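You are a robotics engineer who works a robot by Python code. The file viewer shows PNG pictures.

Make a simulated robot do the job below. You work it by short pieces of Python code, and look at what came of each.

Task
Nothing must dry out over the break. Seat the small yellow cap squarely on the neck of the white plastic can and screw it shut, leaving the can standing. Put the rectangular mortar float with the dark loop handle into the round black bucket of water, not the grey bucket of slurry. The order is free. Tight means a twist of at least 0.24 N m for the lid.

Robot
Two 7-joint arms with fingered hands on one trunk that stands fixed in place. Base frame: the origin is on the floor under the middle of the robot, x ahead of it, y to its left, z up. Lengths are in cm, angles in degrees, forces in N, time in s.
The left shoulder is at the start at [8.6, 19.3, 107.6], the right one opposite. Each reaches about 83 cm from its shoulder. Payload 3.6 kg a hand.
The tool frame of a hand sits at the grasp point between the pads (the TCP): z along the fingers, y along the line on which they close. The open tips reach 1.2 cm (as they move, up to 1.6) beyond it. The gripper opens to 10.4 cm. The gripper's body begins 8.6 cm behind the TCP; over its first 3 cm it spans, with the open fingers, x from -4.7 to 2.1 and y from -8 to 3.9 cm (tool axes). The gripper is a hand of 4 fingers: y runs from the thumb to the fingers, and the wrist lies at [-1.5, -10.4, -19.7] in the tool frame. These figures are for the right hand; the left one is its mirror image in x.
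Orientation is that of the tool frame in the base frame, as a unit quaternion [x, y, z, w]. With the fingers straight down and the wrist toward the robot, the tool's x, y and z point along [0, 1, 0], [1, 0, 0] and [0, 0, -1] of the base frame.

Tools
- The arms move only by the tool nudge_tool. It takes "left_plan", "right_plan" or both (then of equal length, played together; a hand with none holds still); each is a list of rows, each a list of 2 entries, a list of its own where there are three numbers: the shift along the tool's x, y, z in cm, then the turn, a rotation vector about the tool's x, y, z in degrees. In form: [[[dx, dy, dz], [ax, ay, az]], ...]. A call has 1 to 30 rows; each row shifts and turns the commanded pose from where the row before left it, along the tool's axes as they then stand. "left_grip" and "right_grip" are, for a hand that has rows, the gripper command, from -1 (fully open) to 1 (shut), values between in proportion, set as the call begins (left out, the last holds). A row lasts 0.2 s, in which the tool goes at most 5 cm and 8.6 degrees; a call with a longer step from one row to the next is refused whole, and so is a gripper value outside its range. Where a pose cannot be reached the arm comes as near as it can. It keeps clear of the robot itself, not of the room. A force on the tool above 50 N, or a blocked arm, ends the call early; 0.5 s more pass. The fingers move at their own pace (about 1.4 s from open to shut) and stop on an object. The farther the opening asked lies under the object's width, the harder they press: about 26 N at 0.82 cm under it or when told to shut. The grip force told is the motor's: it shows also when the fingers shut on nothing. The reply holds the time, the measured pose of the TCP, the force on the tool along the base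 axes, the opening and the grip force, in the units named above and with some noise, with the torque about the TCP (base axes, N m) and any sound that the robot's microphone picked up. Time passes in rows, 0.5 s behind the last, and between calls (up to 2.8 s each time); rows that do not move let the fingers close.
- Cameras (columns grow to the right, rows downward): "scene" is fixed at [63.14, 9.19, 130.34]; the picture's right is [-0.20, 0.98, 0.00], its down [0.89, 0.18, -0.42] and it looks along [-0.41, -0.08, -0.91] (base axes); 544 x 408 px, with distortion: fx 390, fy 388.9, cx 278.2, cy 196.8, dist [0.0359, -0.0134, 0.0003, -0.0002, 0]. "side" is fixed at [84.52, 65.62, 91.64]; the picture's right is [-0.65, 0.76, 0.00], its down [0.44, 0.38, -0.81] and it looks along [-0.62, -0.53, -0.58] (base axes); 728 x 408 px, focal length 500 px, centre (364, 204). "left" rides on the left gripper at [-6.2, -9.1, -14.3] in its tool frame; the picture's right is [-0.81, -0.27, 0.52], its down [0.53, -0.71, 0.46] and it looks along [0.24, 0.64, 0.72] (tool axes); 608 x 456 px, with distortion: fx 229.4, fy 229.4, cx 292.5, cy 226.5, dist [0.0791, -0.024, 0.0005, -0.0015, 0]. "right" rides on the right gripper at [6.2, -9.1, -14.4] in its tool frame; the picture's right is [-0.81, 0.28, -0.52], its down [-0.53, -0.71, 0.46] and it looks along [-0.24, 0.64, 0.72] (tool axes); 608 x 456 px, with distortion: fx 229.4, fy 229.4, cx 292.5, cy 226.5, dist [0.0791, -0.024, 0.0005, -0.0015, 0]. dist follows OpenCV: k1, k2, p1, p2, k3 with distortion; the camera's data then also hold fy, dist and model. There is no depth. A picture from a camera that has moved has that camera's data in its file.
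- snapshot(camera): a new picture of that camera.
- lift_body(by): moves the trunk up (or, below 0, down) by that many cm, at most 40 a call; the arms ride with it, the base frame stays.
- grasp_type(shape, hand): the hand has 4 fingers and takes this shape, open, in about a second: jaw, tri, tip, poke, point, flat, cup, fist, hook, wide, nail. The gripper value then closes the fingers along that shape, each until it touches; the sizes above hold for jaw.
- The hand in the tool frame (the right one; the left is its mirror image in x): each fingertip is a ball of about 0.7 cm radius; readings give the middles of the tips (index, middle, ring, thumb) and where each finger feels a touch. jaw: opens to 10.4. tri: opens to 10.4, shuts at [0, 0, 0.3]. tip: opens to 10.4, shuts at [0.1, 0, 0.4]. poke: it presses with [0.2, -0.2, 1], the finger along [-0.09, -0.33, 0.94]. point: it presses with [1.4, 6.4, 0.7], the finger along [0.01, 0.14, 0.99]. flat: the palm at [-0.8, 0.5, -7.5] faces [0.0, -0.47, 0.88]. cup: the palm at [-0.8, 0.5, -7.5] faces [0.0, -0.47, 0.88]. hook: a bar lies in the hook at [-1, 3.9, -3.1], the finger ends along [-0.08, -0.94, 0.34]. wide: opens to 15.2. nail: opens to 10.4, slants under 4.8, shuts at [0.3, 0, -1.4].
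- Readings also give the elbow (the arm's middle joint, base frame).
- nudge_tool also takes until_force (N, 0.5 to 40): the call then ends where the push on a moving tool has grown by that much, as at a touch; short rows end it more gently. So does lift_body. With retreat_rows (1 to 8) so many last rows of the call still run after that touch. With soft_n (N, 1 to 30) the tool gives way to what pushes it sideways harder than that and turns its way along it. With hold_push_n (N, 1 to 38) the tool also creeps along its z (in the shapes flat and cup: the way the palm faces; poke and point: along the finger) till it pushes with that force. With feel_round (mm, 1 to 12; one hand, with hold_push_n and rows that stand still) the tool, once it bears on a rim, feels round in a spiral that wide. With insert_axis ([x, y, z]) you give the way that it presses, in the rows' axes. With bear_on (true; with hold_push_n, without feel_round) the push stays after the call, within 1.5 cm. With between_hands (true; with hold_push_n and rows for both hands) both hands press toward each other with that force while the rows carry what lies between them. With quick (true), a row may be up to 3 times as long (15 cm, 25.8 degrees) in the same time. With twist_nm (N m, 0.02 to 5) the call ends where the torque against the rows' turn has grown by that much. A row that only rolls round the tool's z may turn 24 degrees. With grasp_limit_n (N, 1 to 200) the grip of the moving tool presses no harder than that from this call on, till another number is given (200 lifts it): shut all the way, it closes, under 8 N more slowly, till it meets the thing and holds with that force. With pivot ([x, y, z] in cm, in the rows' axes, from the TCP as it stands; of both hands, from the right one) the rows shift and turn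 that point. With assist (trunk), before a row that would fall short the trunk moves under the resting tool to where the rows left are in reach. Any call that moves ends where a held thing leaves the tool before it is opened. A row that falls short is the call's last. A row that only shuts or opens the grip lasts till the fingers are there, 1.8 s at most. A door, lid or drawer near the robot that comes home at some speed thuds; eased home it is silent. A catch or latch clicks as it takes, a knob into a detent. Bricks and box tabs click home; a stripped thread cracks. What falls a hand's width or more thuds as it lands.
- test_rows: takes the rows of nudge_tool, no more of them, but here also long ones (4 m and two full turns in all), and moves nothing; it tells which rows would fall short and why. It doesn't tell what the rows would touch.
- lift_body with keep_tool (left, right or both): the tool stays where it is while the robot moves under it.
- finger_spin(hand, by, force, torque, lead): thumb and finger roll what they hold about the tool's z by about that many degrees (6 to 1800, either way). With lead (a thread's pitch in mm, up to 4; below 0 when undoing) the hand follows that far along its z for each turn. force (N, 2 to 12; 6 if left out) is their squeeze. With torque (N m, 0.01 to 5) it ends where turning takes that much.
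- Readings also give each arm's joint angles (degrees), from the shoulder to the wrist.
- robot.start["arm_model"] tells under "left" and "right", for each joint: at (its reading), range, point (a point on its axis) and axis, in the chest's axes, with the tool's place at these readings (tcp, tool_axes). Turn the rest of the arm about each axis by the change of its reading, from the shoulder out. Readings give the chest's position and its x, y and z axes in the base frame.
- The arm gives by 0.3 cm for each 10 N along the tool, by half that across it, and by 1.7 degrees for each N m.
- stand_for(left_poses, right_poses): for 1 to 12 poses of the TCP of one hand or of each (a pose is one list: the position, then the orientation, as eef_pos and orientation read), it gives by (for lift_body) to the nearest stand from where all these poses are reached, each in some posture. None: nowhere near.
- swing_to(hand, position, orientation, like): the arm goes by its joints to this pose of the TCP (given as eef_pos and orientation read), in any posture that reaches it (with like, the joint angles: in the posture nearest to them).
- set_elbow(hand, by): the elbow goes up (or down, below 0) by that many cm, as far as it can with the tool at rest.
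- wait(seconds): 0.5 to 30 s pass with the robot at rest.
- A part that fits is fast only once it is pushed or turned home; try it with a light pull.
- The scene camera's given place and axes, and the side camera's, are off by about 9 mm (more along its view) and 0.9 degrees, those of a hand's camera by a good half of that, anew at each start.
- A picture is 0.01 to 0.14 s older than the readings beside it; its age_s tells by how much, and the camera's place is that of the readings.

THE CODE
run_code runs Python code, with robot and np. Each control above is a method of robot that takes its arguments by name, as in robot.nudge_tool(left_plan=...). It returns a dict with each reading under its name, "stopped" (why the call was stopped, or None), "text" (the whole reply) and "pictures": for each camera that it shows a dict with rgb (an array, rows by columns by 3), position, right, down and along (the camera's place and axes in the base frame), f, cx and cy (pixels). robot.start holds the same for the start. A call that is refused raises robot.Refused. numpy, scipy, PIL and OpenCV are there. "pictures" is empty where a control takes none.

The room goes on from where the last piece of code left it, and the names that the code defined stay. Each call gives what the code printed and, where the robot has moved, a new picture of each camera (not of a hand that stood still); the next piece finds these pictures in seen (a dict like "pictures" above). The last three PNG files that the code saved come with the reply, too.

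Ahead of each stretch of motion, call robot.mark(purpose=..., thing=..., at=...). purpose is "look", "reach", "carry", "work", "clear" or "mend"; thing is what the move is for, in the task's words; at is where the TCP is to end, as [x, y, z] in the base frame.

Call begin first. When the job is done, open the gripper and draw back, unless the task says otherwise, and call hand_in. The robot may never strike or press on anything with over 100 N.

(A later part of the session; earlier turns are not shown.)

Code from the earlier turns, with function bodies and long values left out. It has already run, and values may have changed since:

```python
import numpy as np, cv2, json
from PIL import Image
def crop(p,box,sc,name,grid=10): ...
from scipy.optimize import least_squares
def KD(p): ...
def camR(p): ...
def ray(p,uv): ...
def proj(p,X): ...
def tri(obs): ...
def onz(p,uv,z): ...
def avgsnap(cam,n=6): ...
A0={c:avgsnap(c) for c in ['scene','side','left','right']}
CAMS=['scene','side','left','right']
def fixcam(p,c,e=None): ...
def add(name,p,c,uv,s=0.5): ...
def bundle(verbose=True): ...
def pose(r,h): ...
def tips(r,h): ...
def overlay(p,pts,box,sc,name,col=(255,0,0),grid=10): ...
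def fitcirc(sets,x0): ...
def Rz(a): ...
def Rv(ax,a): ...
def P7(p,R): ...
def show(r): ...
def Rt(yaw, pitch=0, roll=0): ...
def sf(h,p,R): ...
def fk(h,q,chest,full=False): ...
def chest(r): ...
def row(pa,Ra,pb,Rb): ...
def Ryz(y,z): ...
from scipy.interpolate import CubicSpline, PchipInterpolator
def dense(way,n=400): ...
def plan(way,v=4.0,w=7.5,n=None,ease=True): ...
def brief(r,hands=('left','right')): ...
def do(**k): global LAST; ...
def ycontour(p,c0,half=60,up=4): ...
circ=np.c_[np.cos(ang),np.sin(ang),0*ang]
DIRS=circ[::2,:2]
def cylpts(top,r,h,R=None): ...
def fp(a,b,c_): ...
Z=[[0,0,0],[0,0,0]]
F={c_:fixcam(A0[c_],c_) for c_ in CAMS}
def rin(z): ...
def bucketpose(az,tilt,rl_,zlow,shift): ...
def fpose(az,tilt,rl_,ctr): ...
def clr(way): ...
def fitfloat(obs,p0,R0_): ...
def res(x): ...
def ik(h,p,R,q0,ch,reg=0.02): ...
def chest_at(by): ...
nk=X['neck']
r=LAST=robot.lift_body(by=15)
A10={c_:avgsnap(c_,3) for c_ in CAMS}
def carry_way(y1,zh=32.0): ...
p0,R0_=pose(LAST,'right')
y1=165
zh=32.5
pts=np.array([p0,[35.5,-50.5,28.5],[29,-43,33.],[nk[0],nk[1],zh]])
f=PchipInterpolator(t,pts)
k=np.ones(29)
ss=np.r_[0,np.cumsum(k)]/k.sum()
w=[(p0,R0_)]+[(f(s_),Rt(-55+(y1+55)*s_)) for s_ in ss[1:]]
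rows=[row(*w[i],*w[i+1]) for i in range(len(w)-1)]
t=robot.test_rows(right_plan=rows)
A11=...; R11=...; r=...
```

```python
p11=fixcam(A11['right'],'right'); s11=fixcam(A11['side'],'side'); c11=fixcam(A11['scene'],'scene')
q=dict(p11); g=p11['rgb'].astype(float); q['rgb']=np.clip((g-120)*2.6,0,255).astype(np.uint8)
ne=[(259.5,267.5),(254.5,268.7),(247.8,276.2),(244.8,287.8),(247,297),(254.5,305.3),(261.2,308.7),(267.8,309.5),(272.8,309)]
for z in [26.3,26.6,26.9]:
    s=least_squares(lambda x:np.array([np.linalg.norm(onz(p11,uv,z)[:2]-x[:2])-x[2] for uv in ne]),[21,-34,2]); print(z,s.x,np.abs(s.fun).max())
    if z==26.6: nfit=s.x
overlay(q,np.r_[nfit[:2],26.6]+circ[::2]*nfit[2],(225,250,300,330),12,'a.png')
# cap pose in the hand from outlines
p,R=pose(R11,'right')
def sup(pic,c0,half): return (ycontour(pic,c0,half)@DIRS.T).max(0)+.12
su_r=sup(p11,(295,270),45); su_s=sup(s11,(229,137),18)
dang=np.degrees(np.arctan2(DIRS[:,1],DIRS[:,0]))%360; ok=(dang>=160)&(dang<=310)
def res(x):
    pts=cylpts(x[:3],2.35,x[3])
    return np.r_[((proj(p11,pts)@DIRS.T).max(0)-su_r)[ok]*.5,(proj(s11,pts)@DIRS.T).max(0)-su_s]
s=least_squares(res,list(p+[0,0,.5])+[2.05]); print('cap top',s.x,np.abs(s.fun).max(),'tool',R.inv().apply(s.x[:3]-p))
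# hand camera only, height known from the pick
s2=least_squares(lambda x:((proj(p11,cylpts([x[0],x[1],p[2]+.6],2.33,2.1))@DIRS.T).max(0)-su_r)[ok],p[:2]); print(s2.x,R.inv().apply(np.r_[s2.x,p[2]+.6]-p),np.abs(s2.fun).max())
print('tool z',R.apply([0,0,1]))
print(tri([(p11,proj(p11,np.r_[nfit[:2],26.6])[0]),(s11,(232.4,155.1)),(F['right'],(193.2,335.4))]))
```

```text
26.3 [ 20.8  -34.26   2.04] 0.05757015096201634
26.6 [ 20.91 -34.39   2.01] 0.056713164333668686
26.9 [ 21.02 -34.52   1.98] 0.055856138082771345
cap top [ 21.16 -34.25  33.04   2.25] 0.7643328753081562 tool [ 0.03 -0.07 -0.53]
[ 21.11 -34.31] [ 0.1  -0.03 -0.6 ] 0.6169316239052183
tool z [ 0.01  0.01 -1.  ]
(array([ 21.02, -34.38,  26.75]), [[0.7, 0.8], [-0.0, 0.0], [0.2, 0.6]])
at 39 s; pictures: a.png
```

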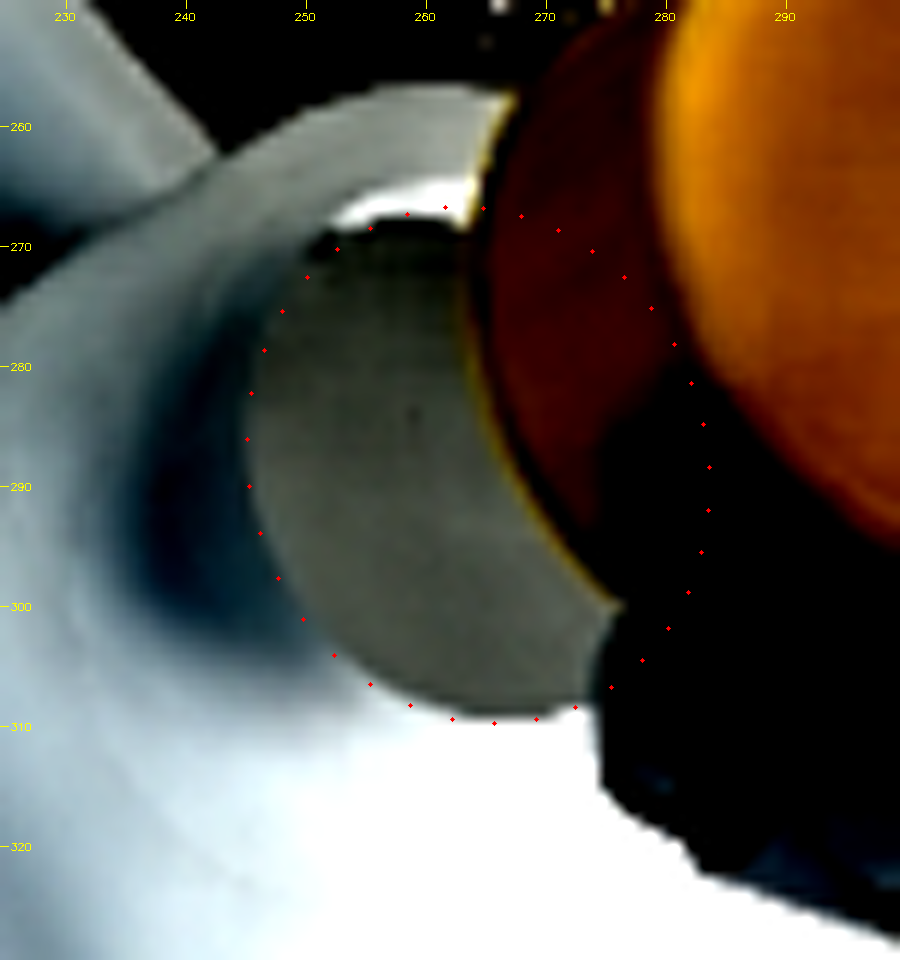

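```python
NK=np.array([20.99,-34.41,26.7]); capT=np.array([0.05,-0.04,-0.55])
p,R=pose(LAST,'right'); RN=Rt(165); pN=np.r_[NK[:2],29.0]-np.r_[RN.apply(capT)[:2],0]
rows=plan([(p,R),(pN,RN)],v=1.3)
robot.mark(purpose='carry',thing='small yellow cap',at=[float(pN[0]),float(pN[1]),27.5])
r=do(right_plan=rows); brief(r,['right']); print(r['right_fingertips'],r['right_touch']); R12=r
A12={c_:avgsnap(c_,5) for c_ in ['right','side','scene']}
p,R=pose(r,'right'); print('cap',p+R.apply(capT),'z',np.degrees(R.apply([0,0,1])))
nring=NK+circ[::2]*2.0
overlay(fixcam(A12['right'],'right'),np.r_[nring,cylpts(p+R.apply(capT),2.35,2.1)[::2]],(230,225,340,335),9,'a.png')
overlay(fixcam(A12['side'],'side'),np.r_[nring[::2],cylpts(p+R.apply(capT),2.35,2.1)[::4]],(205,125,265,180),16,'b.png')
overlay(fixcam(A12['scene'],'scene'),np.r_[nring[::2],cylpts(p+R.apply(capT),2.35,2.1)[::4]],(135,165,190,215),16,'c.png')
```

```text
t 39.7 stopped None
right [21.07, -34.3, 29.34] [-0.608, 0.794, 0.001, -0.005] F [0.5, -0.1, 12.0] T [0.02, 0.21, 0.0] open 3.7 ff 26.1 q [85.6, 54.9, -119.3, 80.7, -79.6, 48.2, 33.0]
[[0.95, 2.53, 0.44], [-0.88, 2.51, 0.32], [-2.44, -0.4, -6.63], [0.06, -2.87, 0.25]] [[0.84, 2.18, 0.41], [-0.7, 1.98, 0.41], None, [0.06, -2.34, 0.3]]
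cap [ 21.1  -34.36  29.89] z [ -0.52  -0.26 -57.29]
at 40 s; pictures: scene, right, side, a.png, b.png, c.png
```

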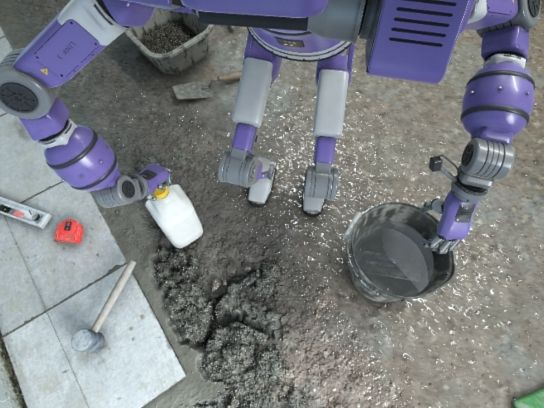

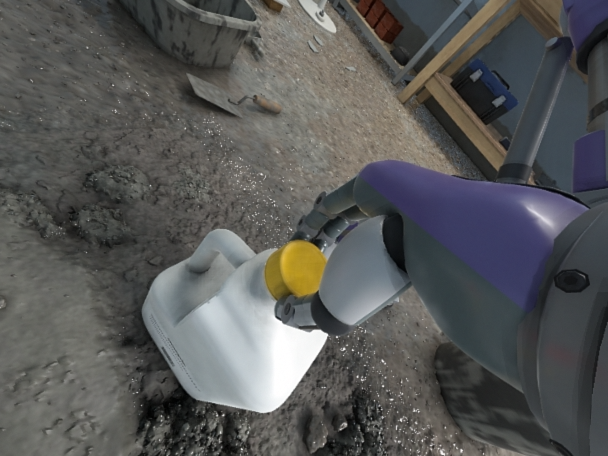

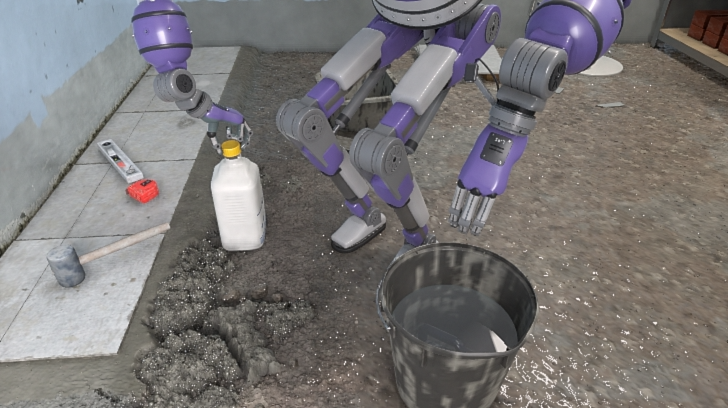

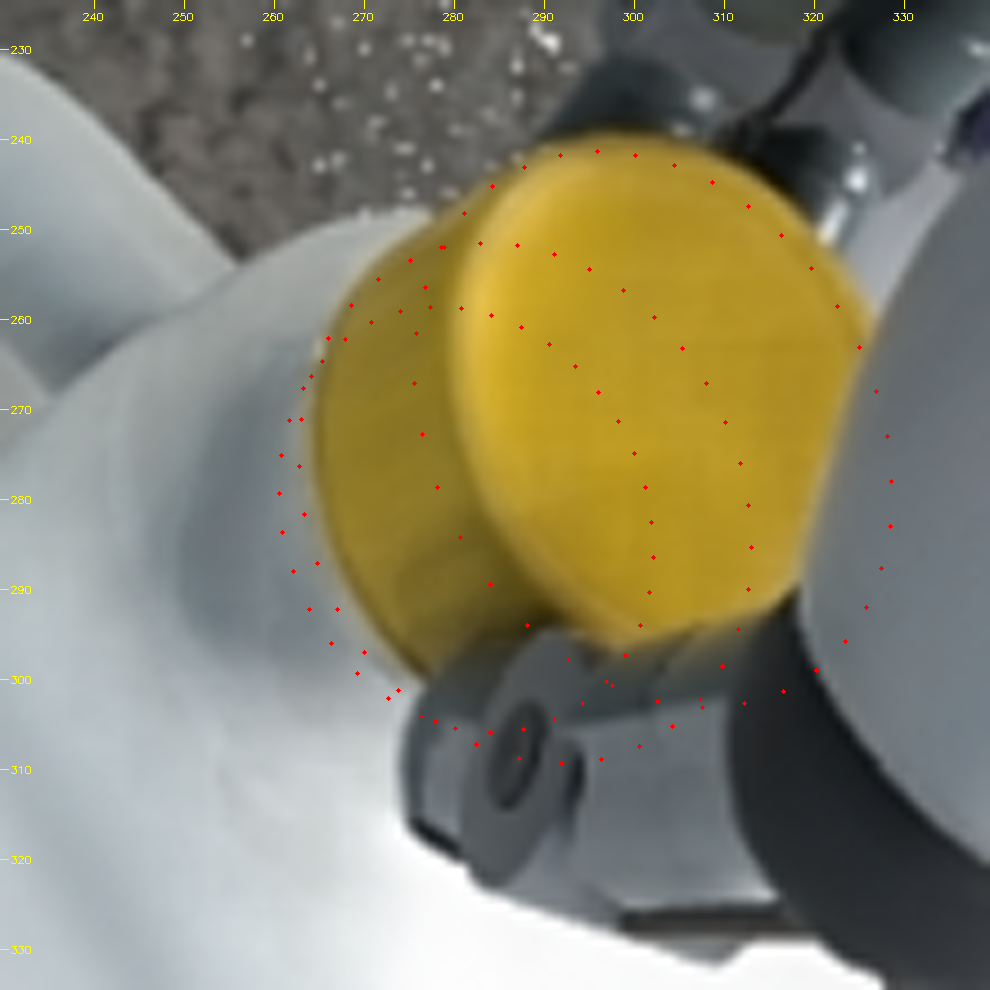

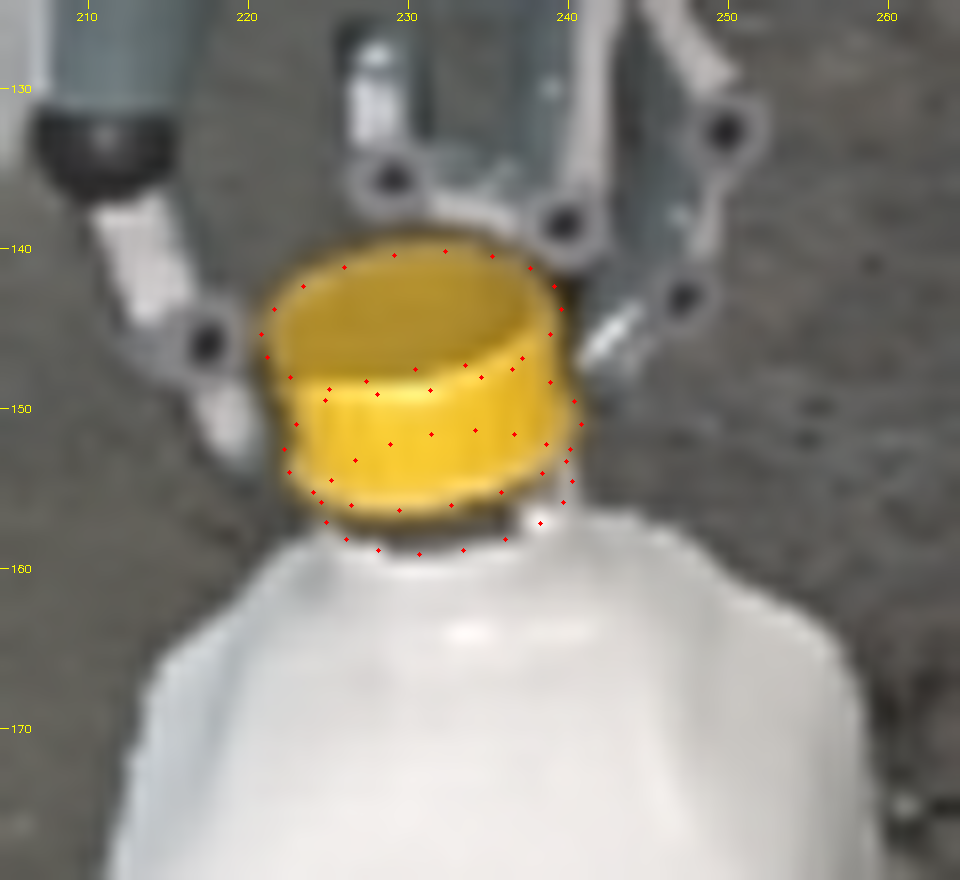

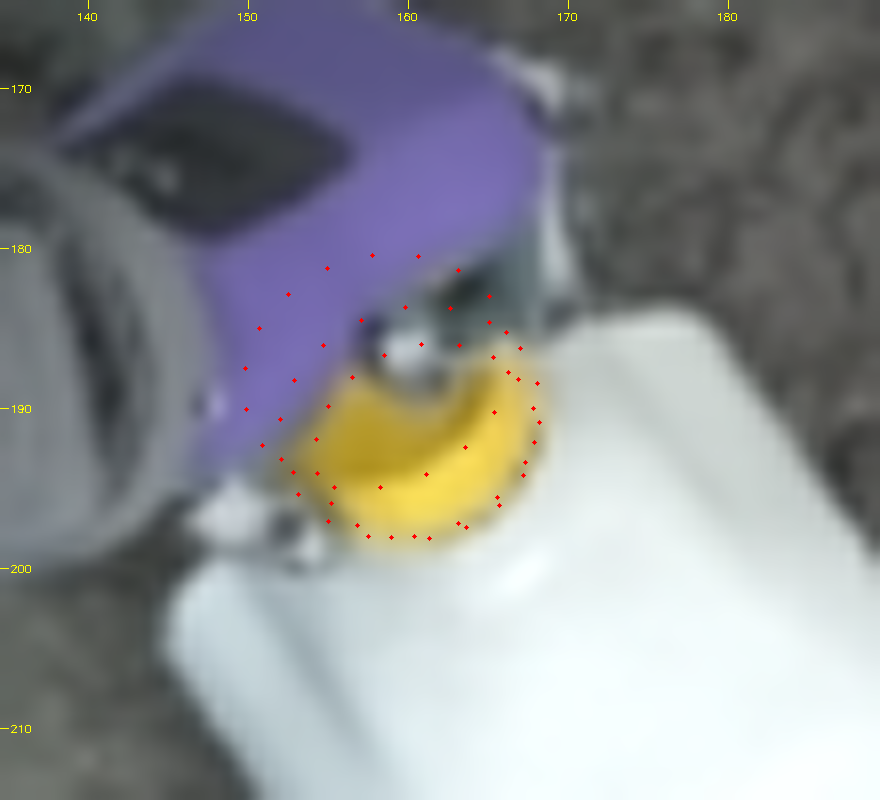

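```python
def shift_of(a,b,box):
    x0,y0,x1,y1=box; ga=cv2.cvtColor(a['rgb'],cv2.COLOR_RGB2GRAY).astype(np.float32)[y0:y1,x0:x1]; gb=cv2.cvtColor(b['rgb'],cv2.COLOR_RGB2GRAY).astype(np.float32)[y0:y1,x0:x1]
    M=np.eye(2,3,dtype=np.float32); cc_,M=cv2.findTransformECC(ga,gb,M,cv2.MOTION_TRANSLATION,(3,100,1e-6),None,1); return np.round(M[:,2],2),round(cc_,3)
def cancheck(A):
    print('side upper',shift_of(A0['side'],A['side'],(203,163,270,195)),'side lower',shift_of(A0['side'],A['side'],(212,215,272,256)),'scene lower',shift_of(A0['scene'],A['scene'],(160,215,208,252)))
cancheck(A11); cancheck(A12)
p12=fixcam(A12['right'],'right'); q=dict(p12); q['rgb']=np.clip((p12['rgb'].astype(float)-100)*2.2,0,255).astype(np.uint8)
crop(q,(225,235,310,325),11,'a.png')
q=dict(A0['side']); q['rgb']=np.clip((q['rgb'].astype(float)-190)*4,0,255).astype(np.uint8)
im1=crop(q,(210,140,260,180),12,'b.png'); q=dict(A0['side']); q['rgb']=np.clip((q['rgb'].astype(float)-50)*3.5,0,255).astype(np.uint8)
im2=crop(q,(210,140,260,180),12,'b.png'); Image.fromarray(np.hstack([im1,im2])).save('b.png')
```

```text
side upper (array([0.02, 0.  ], dtype=float32), 0.999) side lower (array([-0.01,  0.  ], dtype=float32), 1.0) scene lower (array([-0.02,  0.02], dtype=float32), 1.0)
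side upper (array([ 0.12, -0.03], dtype=float32), 0.999) side lower (array([0.02, 0.01], dtype=float32), 0.999) scene lower (array([ 0.  , -0.01], dtype=float32), 0.999)
at 40 s; pictures: a.png, b.png
```

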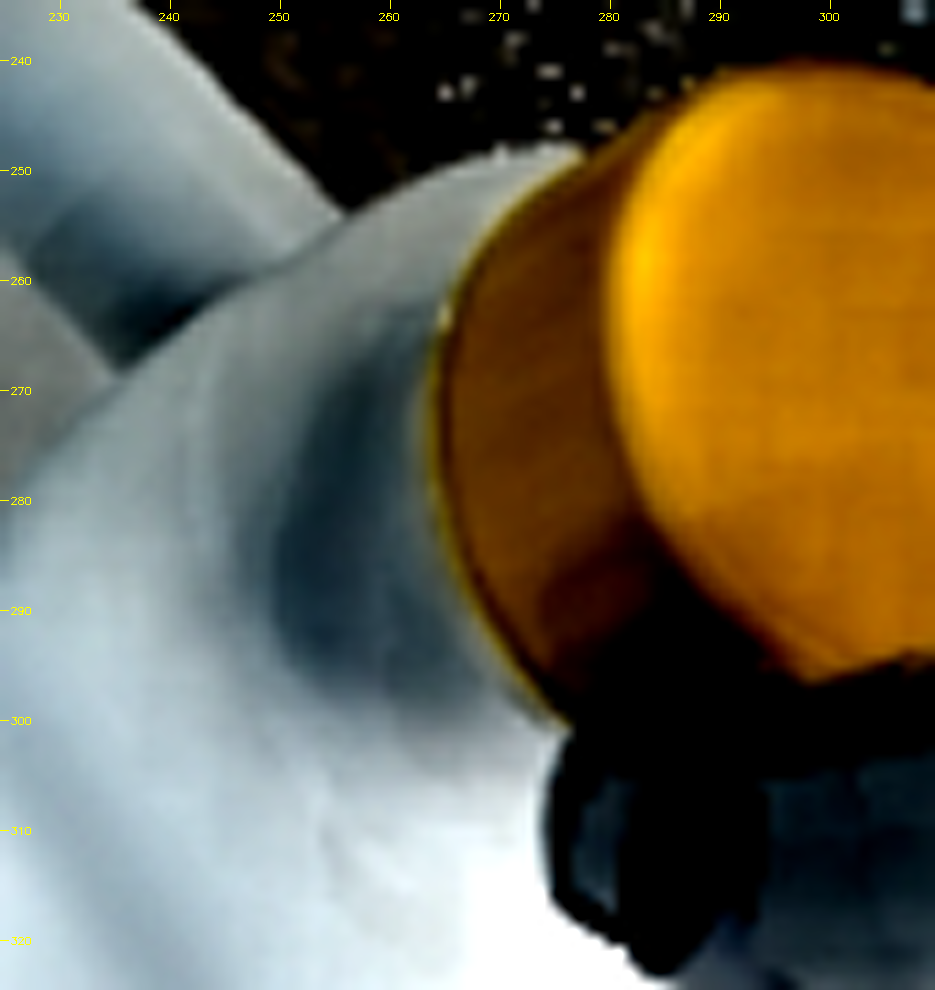

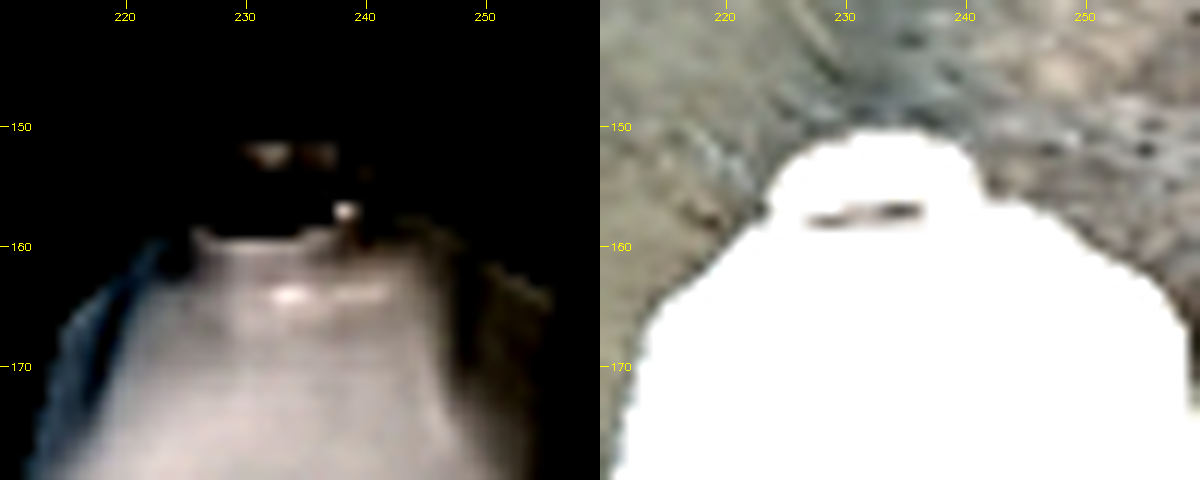

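```python
p,R=pose(LAST,'right')
def brow(d,R,rot=(0,0,0)): return [R.inv().apply(d).tolist(),list(map(float,rot))]
robot.mark(purpose='mend',thing='small yellow cap',at=[20.92,-34.35,29.6])
r=do(right_plan=[brow([0,0,.55],R),brow([-.16,-.04,.05],R),Z,Z]); brief(r,['right']); print(r.get('right_mean force'),r['right_fingertips'],r['right_touch']); R13=r
A13={c_:avgsnap(c_,5) for c_ in ['right','side','scene']}
p,R=pose(r,'right'); print('cap',p+R.apply(capT),'z',np.degrees(R.apply([0,0,1]))); cancheck(A13)
def capfit(A,r):
    p,R=pose(r,'right'); pr_=fixcam(A['right'],'right'); su_r=sup(pr_,(295,270),45)
    s2=least_squares(lambda x:((proj(pr_,cylpts([x[0],x[1],p[2]+.6],2.33,2.1))@DIRS.T).max(0)-su_r)[ok],p[:2]); return s2.x,R.inv().apply(np.r_[s2.x,p[2]+.6]-p)
print(capfit(A13,r),capfit(A12,R12))
```

```text
t 40.6 stopped None
right [20.81, -34.53, 29.58] [-0.608, 0.794, -0.002, -0.003] F [0.4, 1.6, 0.1] T [0.01, -0.04, 0.04] open 3.54 ff 18.5 q [85.8, 55.8, -119.6, 82.0, -80.6, 47.7, 33.7]
[0.94, 0.92, -0.28] [[0.95, 2.53, 0.44], [-0.92, 2.53, 0.32], [-2.44, -0.4, -6.63], [-0.04, -2.92, 0.29]] [[0.78, 2.2, 0.45], [-0.81, 2.11, 0.33], None, [0.06, -2.43, 0.37]]
cap [ 20.84 -34.58  30.13] z [ -0.13  -0.39 -57.29]
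side upper (array([ 0.05, -0.02], dtype=float32), 0.999) side lower (array([-0.02,  0.03], dtype=float32), 0.999) scene lower (array([-0.01, -0.01], dtype=float32), 1.0)
(array([ 20.85, -34.38]), array([-0.15,  0.  , -0.6 ])) (array([ 20.89, -34.29]), array([ 0.04,  0.18, -0.6 ]))
at 41 s; pictures: scene, side
```

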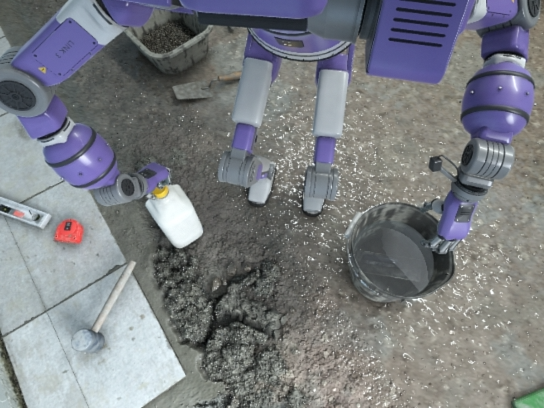

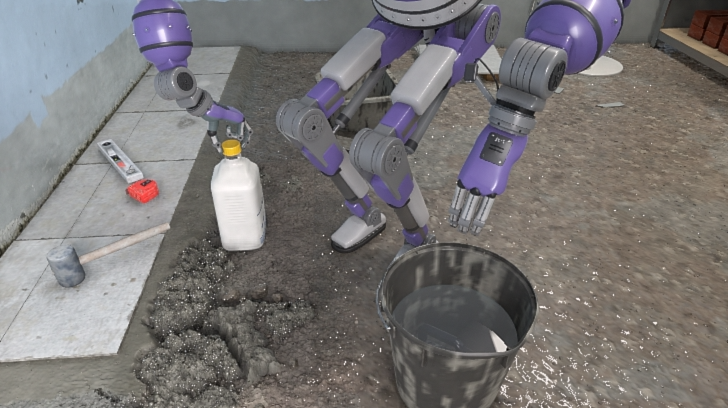

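```python
for nm,A,r_ in [('11',A11,R11),('12',A12,R12),('13',A13,R13)]:
    su=sup(A['right'],(295,270),45); ss_=sup(A['side'],(230,143),22); ct_=ycontour(A['side'],(230,143),22)
    m=cv2.moments(ct_.astype(np.float32))
    print(nm,'hand sup',su[[18,22,27,30]],'side centroid',round(m['m10']/m['m00'],2),round(m['m01']/m['m00'],2),'tcp px',proj(fixcam(A['side'],'side'),np.array(r_['right_eef_pos'])+[0,0,-.5])[0], A['right']['position'])
ims=[crop(A['side'],(208,125,258,172),12,'a.png') for A in (A12,A13)]; Image.fromarray(np.hstack(ims)).save('a.png')
ims=[crop(A['right'],(245,230,335,330),7,'b.png') for A in (A12,A13)]; Image.fromarray(np.hstack(ims)).save('b.png')
```

```text
11 hand sup [-263.75 -370.61 -239.26  -55.05] side centroid 228.79 138.08 tcp px [229.29 137.44] [ 28.32 -42.75  46.74]
12 hand sup [-264.25 -371.19 -239.76  -54.49] side centroid 230.7 148.3 tcp px [231.15 148.26] [ 28.32 -42.68  43.63]
13 hand sup [-264.   -371.25 -240.01  -55.46] side centroid 231.01 147.45 tcp px [231.28 146.77] [ 28.22 -42.74  43.99]
at 41 s; pictures: a.png, b.png
```

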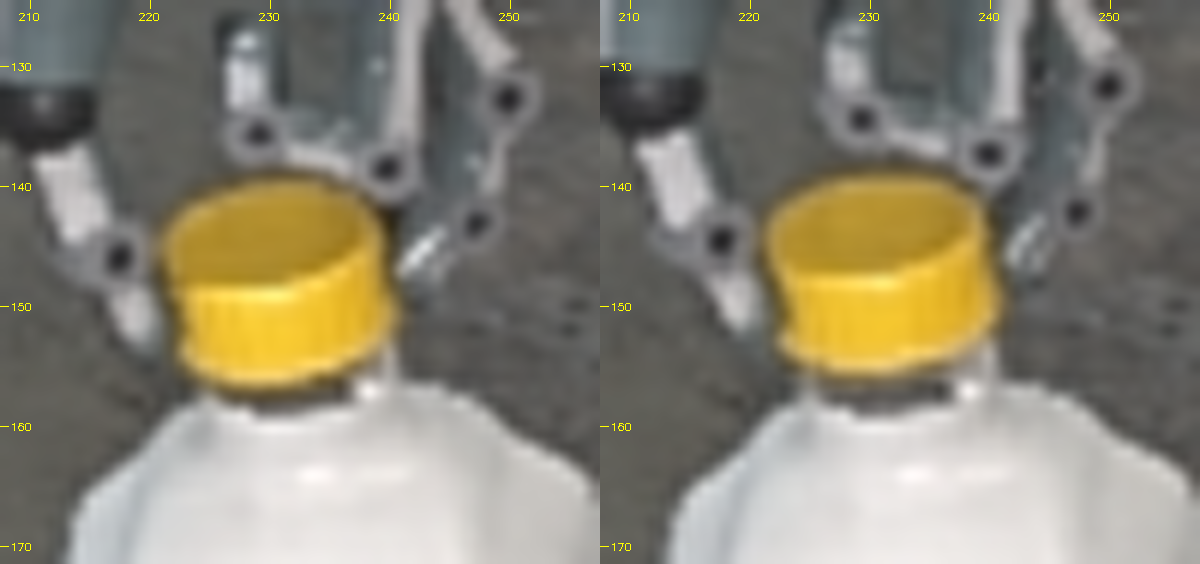

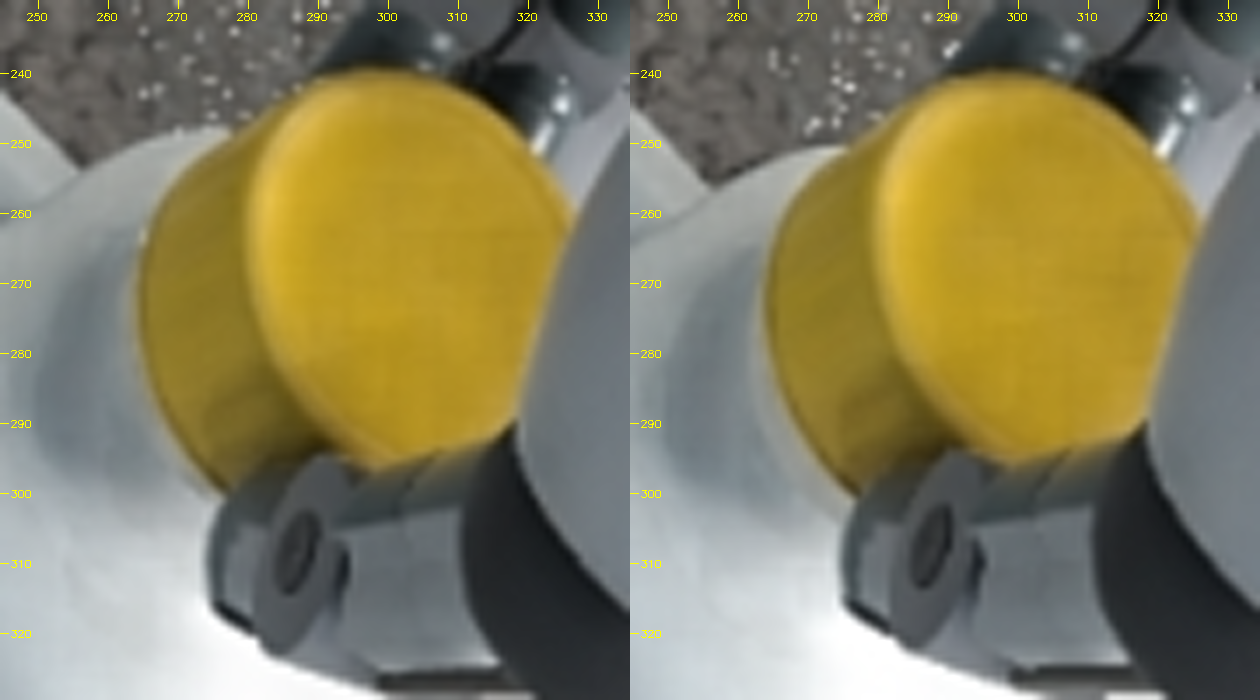

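```python
r=LAST=robot.wait(seconds=0.6); brief(r,['right']); print(r.get('right_mean force'),r.get('left_mean force'))
```

```text
t 41.2 stopped None
right [20.78, -34.57, 29.6] [-0.607, 0.794, -0.002, -0.003] F [-0.6, 0.7, -0.8] T [-0.04, -0.01, -0.01] open 3.58 ff 18.3 q [85.8, 55.8, -119.6, 82.0, -80.6, 47.7, 33.7]
[0.68, 0.24, -0.09] [0.17, 0.11, 0.53]
at 41 s; pictures: scene, side
```

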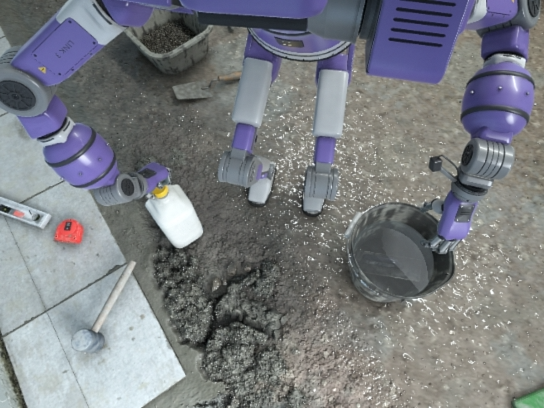

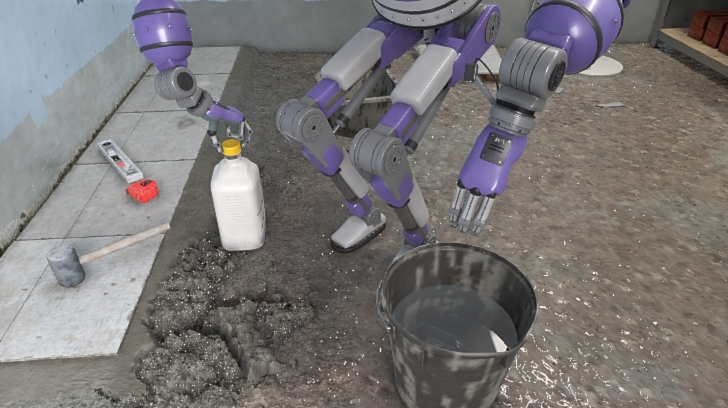

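```python
p,R=pose(LAST,'right')
robot.mark(purpose='carry',thing='small yellow cap',at=[20.9,-34.45,27.6])
rows=[brow([.1,.1,0],R)]+[brow([0,0,-.2],R)]*12
r=do(right_plan=rows,until_force=4); show(r); R14=r
A14={c_:avgsnap(c_,4) for c_ in ['right','side','scene']}; cancheck(A14)
ims=[crop(A['side'],(208,125,258,172),12,'a.png') for A in (A12,A14)]; Image.fromarray(np.hstack(ims)).save('a.png')
```

```text
t: 42.5
left_eef_pos: [25.49, 35.81, 45.93]
left_orientation: [0.616, 0.772, -0.155, -0.014]
left_contact_force: [0.1, 0.5, -0.5]
left_torque: [0.02, 0.01, -0.02]
left_opening: 6.14
left_finger_force: 0.1
left_shape: jaw
left_fingertips: [[-0.59, 3.73, 0.46], [1.12, 3.67, 0.43], [2.81, 3.77, -0.04], [-0.02, -3.86, 0.3]]
left_joint angles: [-18.7, 36.9, 27.7, 125.6, 47.0, -49.0, 17.3]
left_elbow: [-7.22, 38.95, 77.29]
right_eef_pos: [20.93, -34.35, 29.38]
right_orientation: [-0.607, 0.795, -0.001, -0.002]
right_contact_force: [1.0, -0.9, -0.5]
right_torque: [-0.01, -0.04, -0.02]
right_opening: 3.58
right_finger_force: 25.1
right_shape: tri
right_fingertips: [[0.95, 2.53, 0.44], [-0.92, 2.53, 0.32], [-2.44, -0.4, -6.63], [0.05, -2.78, 0.3]]
right_touch: [[0.77, 2.17, 0.36], [-0.74, 2.13, 0.43], -, [0.06, -2.42, 0.27]]
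right_joint angles: [85.7, 55.4, -119.4, 81.6, -80.5, 47.7, 33.7]
right_elbow: [24.88, -43.7, 76.26]
right joints allow a turn about the tool's z of: [180.0, -120.0]
trunk travel left (down, up): [-14.9, 38.7]
chest position: [10.98, -0.02, 92.87]
chest axes: [[0.7387, 0.0, -0.674], [0.0, 1.0, 0.0], [0.674, 0.0, 0.7387]]
stopped in row 4 (right hand): the force on the tool changed by as much as was asked; the commanded pose now lies on the row's line, as far along as the tool got
side upper (array([-0.38,  0.08], dtype=float32), 0.995) side lower (array([-0.13,  0.09], dtype=float32), 0.997) scene lower (array([-0.11,  0.12], dtype=float32), 0.998)
at 42 s; pictures: scene, side, a.png
```

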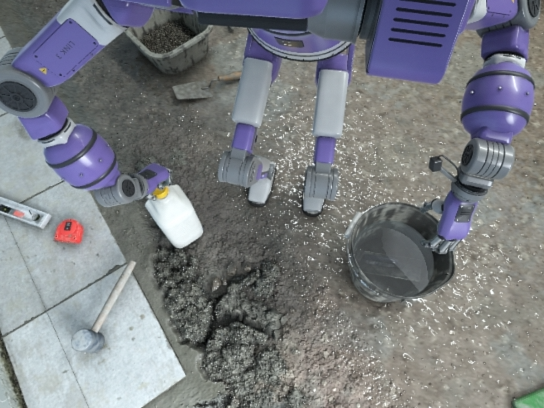

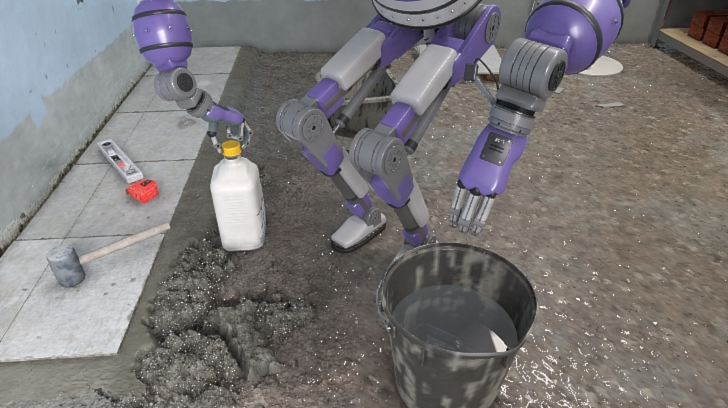

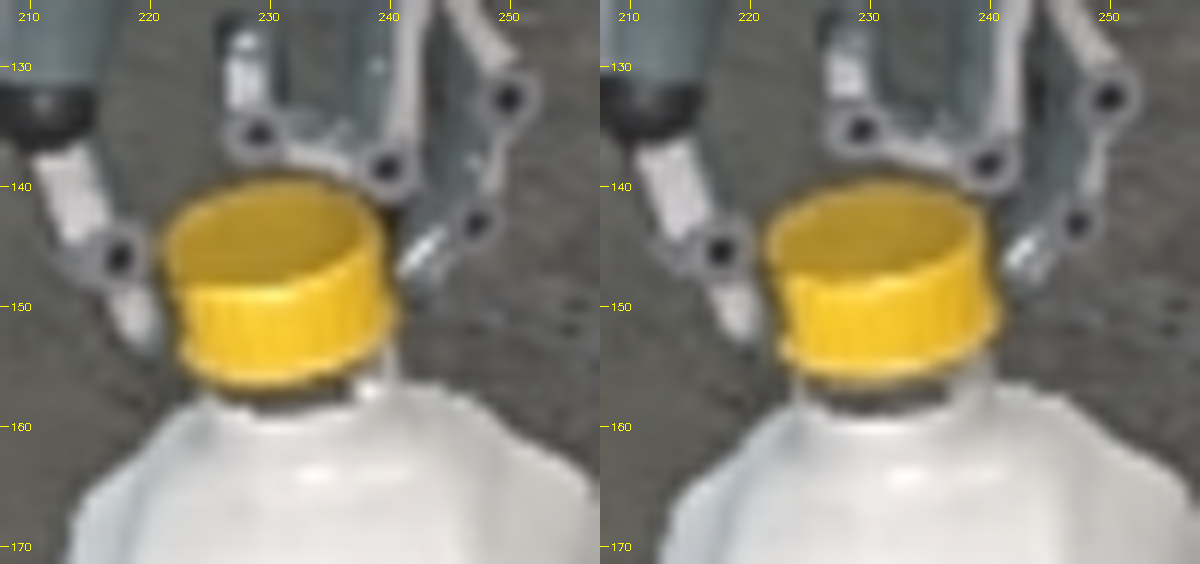

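```python
def cancheck(A,ref=None):
    ref=ref or A0
    print('side upper',shift_of(ref['side'],A['side'],(203,163,270,195)),'side lower',shift_of(ref['side'],A['side'],(212,215,272,256)),'scene lower',shift_of(ref['scene'],A['scene'],(160,215,208,252)),'scene upper',shift_of(ref['scene'],A['scene'],(172,179,196,204)))
A14b={c_:avgsnap(c_,4) for c_ in ['right','side','scene']}
for A in (A11,A12,A13,A14,A14b): cancheck(A)
d=lambda a,b:np.clip(128+3*(a['rgb'].astype(float)-b['rgb'].astype(float)*a['rgb'].mean()/b['rgb'].mean()),0,255).astype(np.uint8)
ims=[crop({'rgb':d(A['side'],A11['side'])},(195,120,280,260),5,'a.png') for A in (A12,A13,A14b)]; Image.fromarray(np.hstack(ims)).save('a.png')
ims=[crop(A['right'],(130,210,345,420),3,'b.png') for A in (A12,A14b)]; Image.fromarray(np.hstack(ims)).save('b.png')
```

```text
side upper (array([0.02, 0.  ], dtype=float32), 0.999) side lower (array([-0.01,  0.  ], dtype=float32), 1.0) scene lower (array([-0.02,  0.02], dtype=float32), 1.0) scene upper (array([-0.03, -0.02], dtype=float32), 1.0)
side upper (array([ 0.12, -0.03], dtype=float32), 0.999) side lower (array([0.02, 0.01], dtype=float32), 0.999) scene lower (array([ 0.  , -0.01], dtype=float32), 0.999) scene upper (array([-0.  , -0.13], dtype=float32), 0.999)
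side upper (array([ 0.05, -0.02], dtype=float32), 0.999) side lower (array([-0.02,  0.03], dtype=float32), 0.999) scene lower (array([-0.01, -0.01], dtype=float32), 1.0) scene upper (array([-0.04, -0.1 ], dtype=float32), 0.999)
side upper (array([-0.38,  0.08], dtype=float32), 0.995) side lower (array([-0.13,  0.09], dtype=float32), 0.997) scene lower (array([-0.11,  0.12], dtype=float32), 0.998) scene upper (array([-0.28,  0.18], dtype=float32), 0.98)
side upper (array([-0.34,  0.09], dtype=float32), 0.995) side lower (array([-0.12,  0.09], dtype=float32), 0.997) scene lower (array([-0.12,  0.12], dtype=float32), 0.998) scene upper (array([-0.28,  0.18], dtype=float32), 0.98)
at 42 s; pictures: a.png, b.png
```

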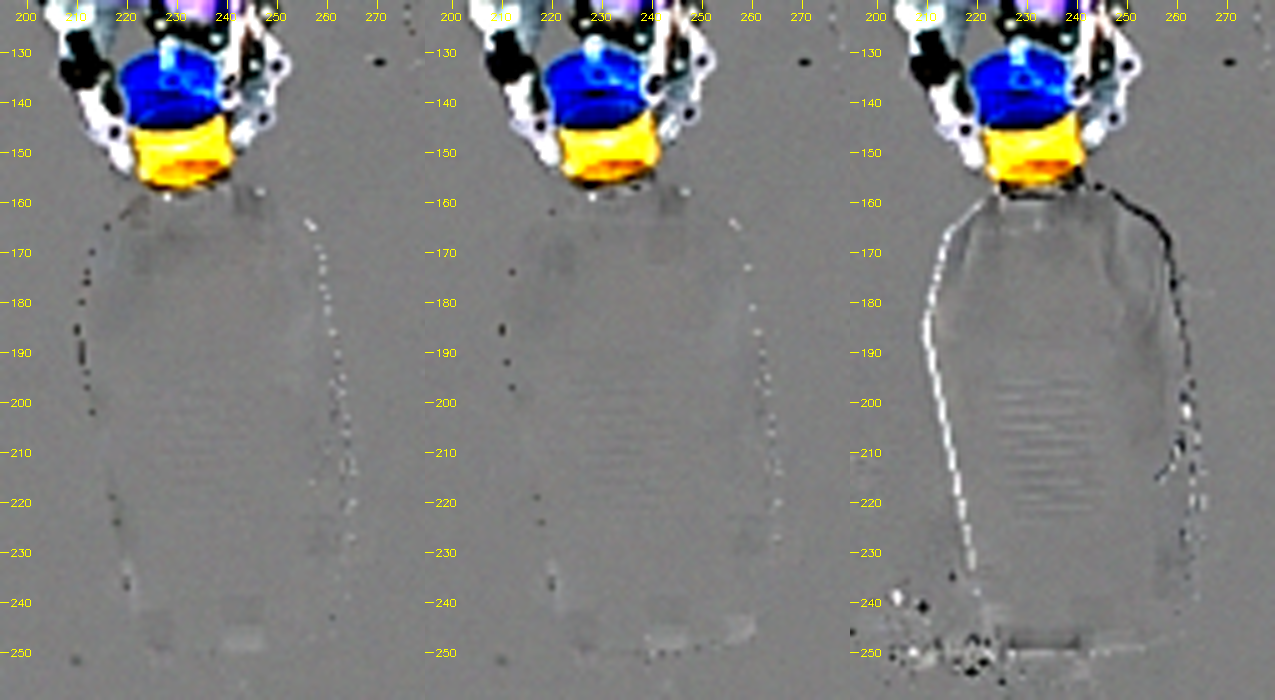

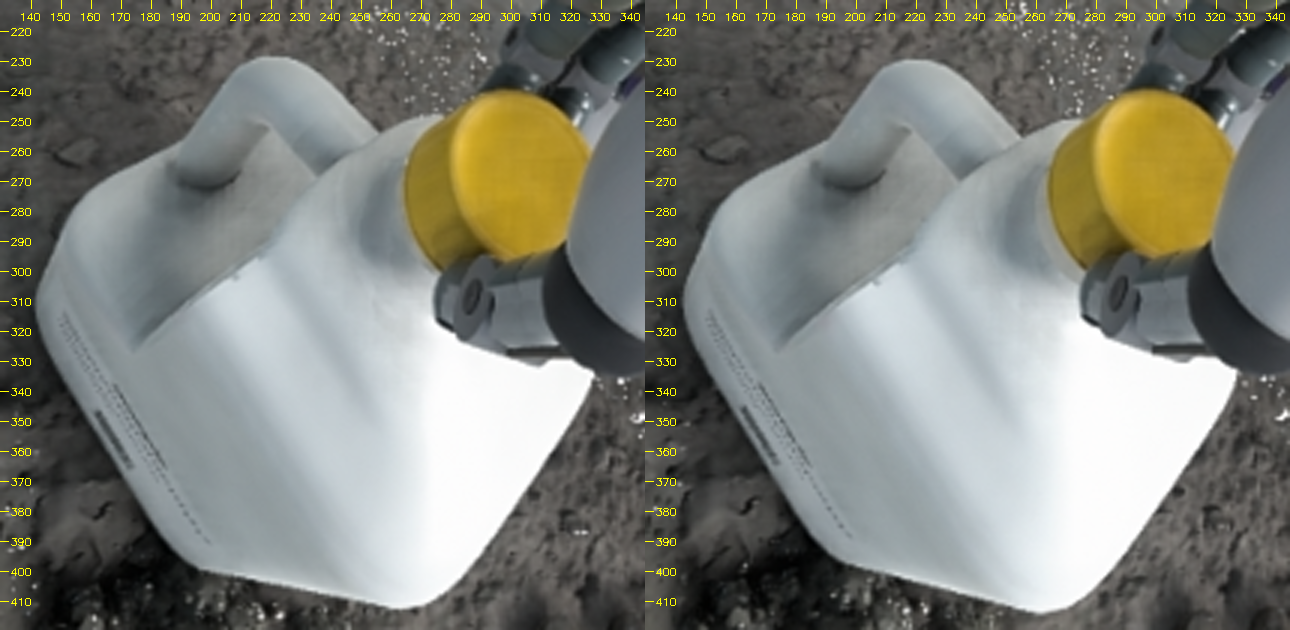

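```python
robot.mark(purpose='work',thing='small yellow cap',at=[20.9,-34.4,28.4])
r=do(right_plan=[Z]*5,hold_push_n=9,feel_round=4); show(r); R15=r
A15={c_:avgsnap(c_,4) for c_ in ['right','side','scene']}; cancheck(A15)
ims=[crop(A['side'],(208,125,258,172),12,'a.png') for A in (A14,A15)]; Image.fromarray(np.hstack(ims)).save('a.png')
ims=[crop(A['right'],(235,230,335,330),6,'b.png') for A in (A14,A15)]; Image.fromarray(np.hstack(ims)).save('b.png')
```

```text
t: 60.5
left_eef_pos: [25.48, 35.83, 45.92]
left_orientation: [0.616, 0.772, -0.155, -0.014]
left_contact_force: [-0.4, 0.5, 0.2]
left_mean force: [-0.01, 0.03, 0.0]
left_torque: [0.0, -0.02, 0.02]
left_opening: 6.14
left_finger_force: 0.1
left_shape: jaw
left_fingertips: [[-0.59, 3.73, 0.46], [1.12, 3.67, 0.43], [2.81, 3.77, -0.04], [-0.02, -3.86, 0.3]]
left_joint angles: [-18.7, 36.9, 27.6, 125.6, 47.0, -49.0, 17.3]
left_elbow: [-7.22, 38.95, 77.29]
right_eef_pos: [20.72, -34.2, 27.86]
right_orientation: [-0.611, 0.791, 0.002, -0.009]
right_contact_force: [0.2, 0.0, 8.1]
right_mean force: [0.66, 0.35, 4.31]
right_torque: [-0.03, -0.11, 0.04]
right_opening: 3.44
right_finger_force: 26.0
right_shape: tri
right_fingertips: [[0.82, 2.66, 0.4], [-0.99, 2.47, 0.42], [-2.44, -0.4, -6.63], [0.03, -2.85, 0.23]]
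right_touch: [[0.75, 2.19, 0.39], [-0.84, 2.11, 0.36], -, [0.08, -2.4, 0.3]]
right_joint angles: [82.3, 52.7, -116.9, 76.7, -79.7, 48.8, 31.5]
right_elbow: [24.63, -42.45, 74.65]
right joints allow a turn about the tool's z of: [190.0, -120.0]
the right tool went since the first touch: [-0.38, 0.11, -0.02]
trunk travel left (down, up): [-14.9, 38.7]
chest position: [10.96, 0.01, 92.88]
chest axes: [[0.7389, -0.0003, -0.6739], [0.0, 1.0, -0.0004], [0.6739, 0.0003, 0.7389]]
side upper (array([ 1.27, -0.45], dtype=float32), 0.974) side lower (array([ 1.34, -0.29], dtype=float32), 0.977) scene lower (array([ 0.74, -0.82], dtype=float32), 0.997) scene upper (array([ 0.64, -0.73], dtype=float32), 0.993)
at 60 s; pictures: scene, right, side, a.png, b.png
```

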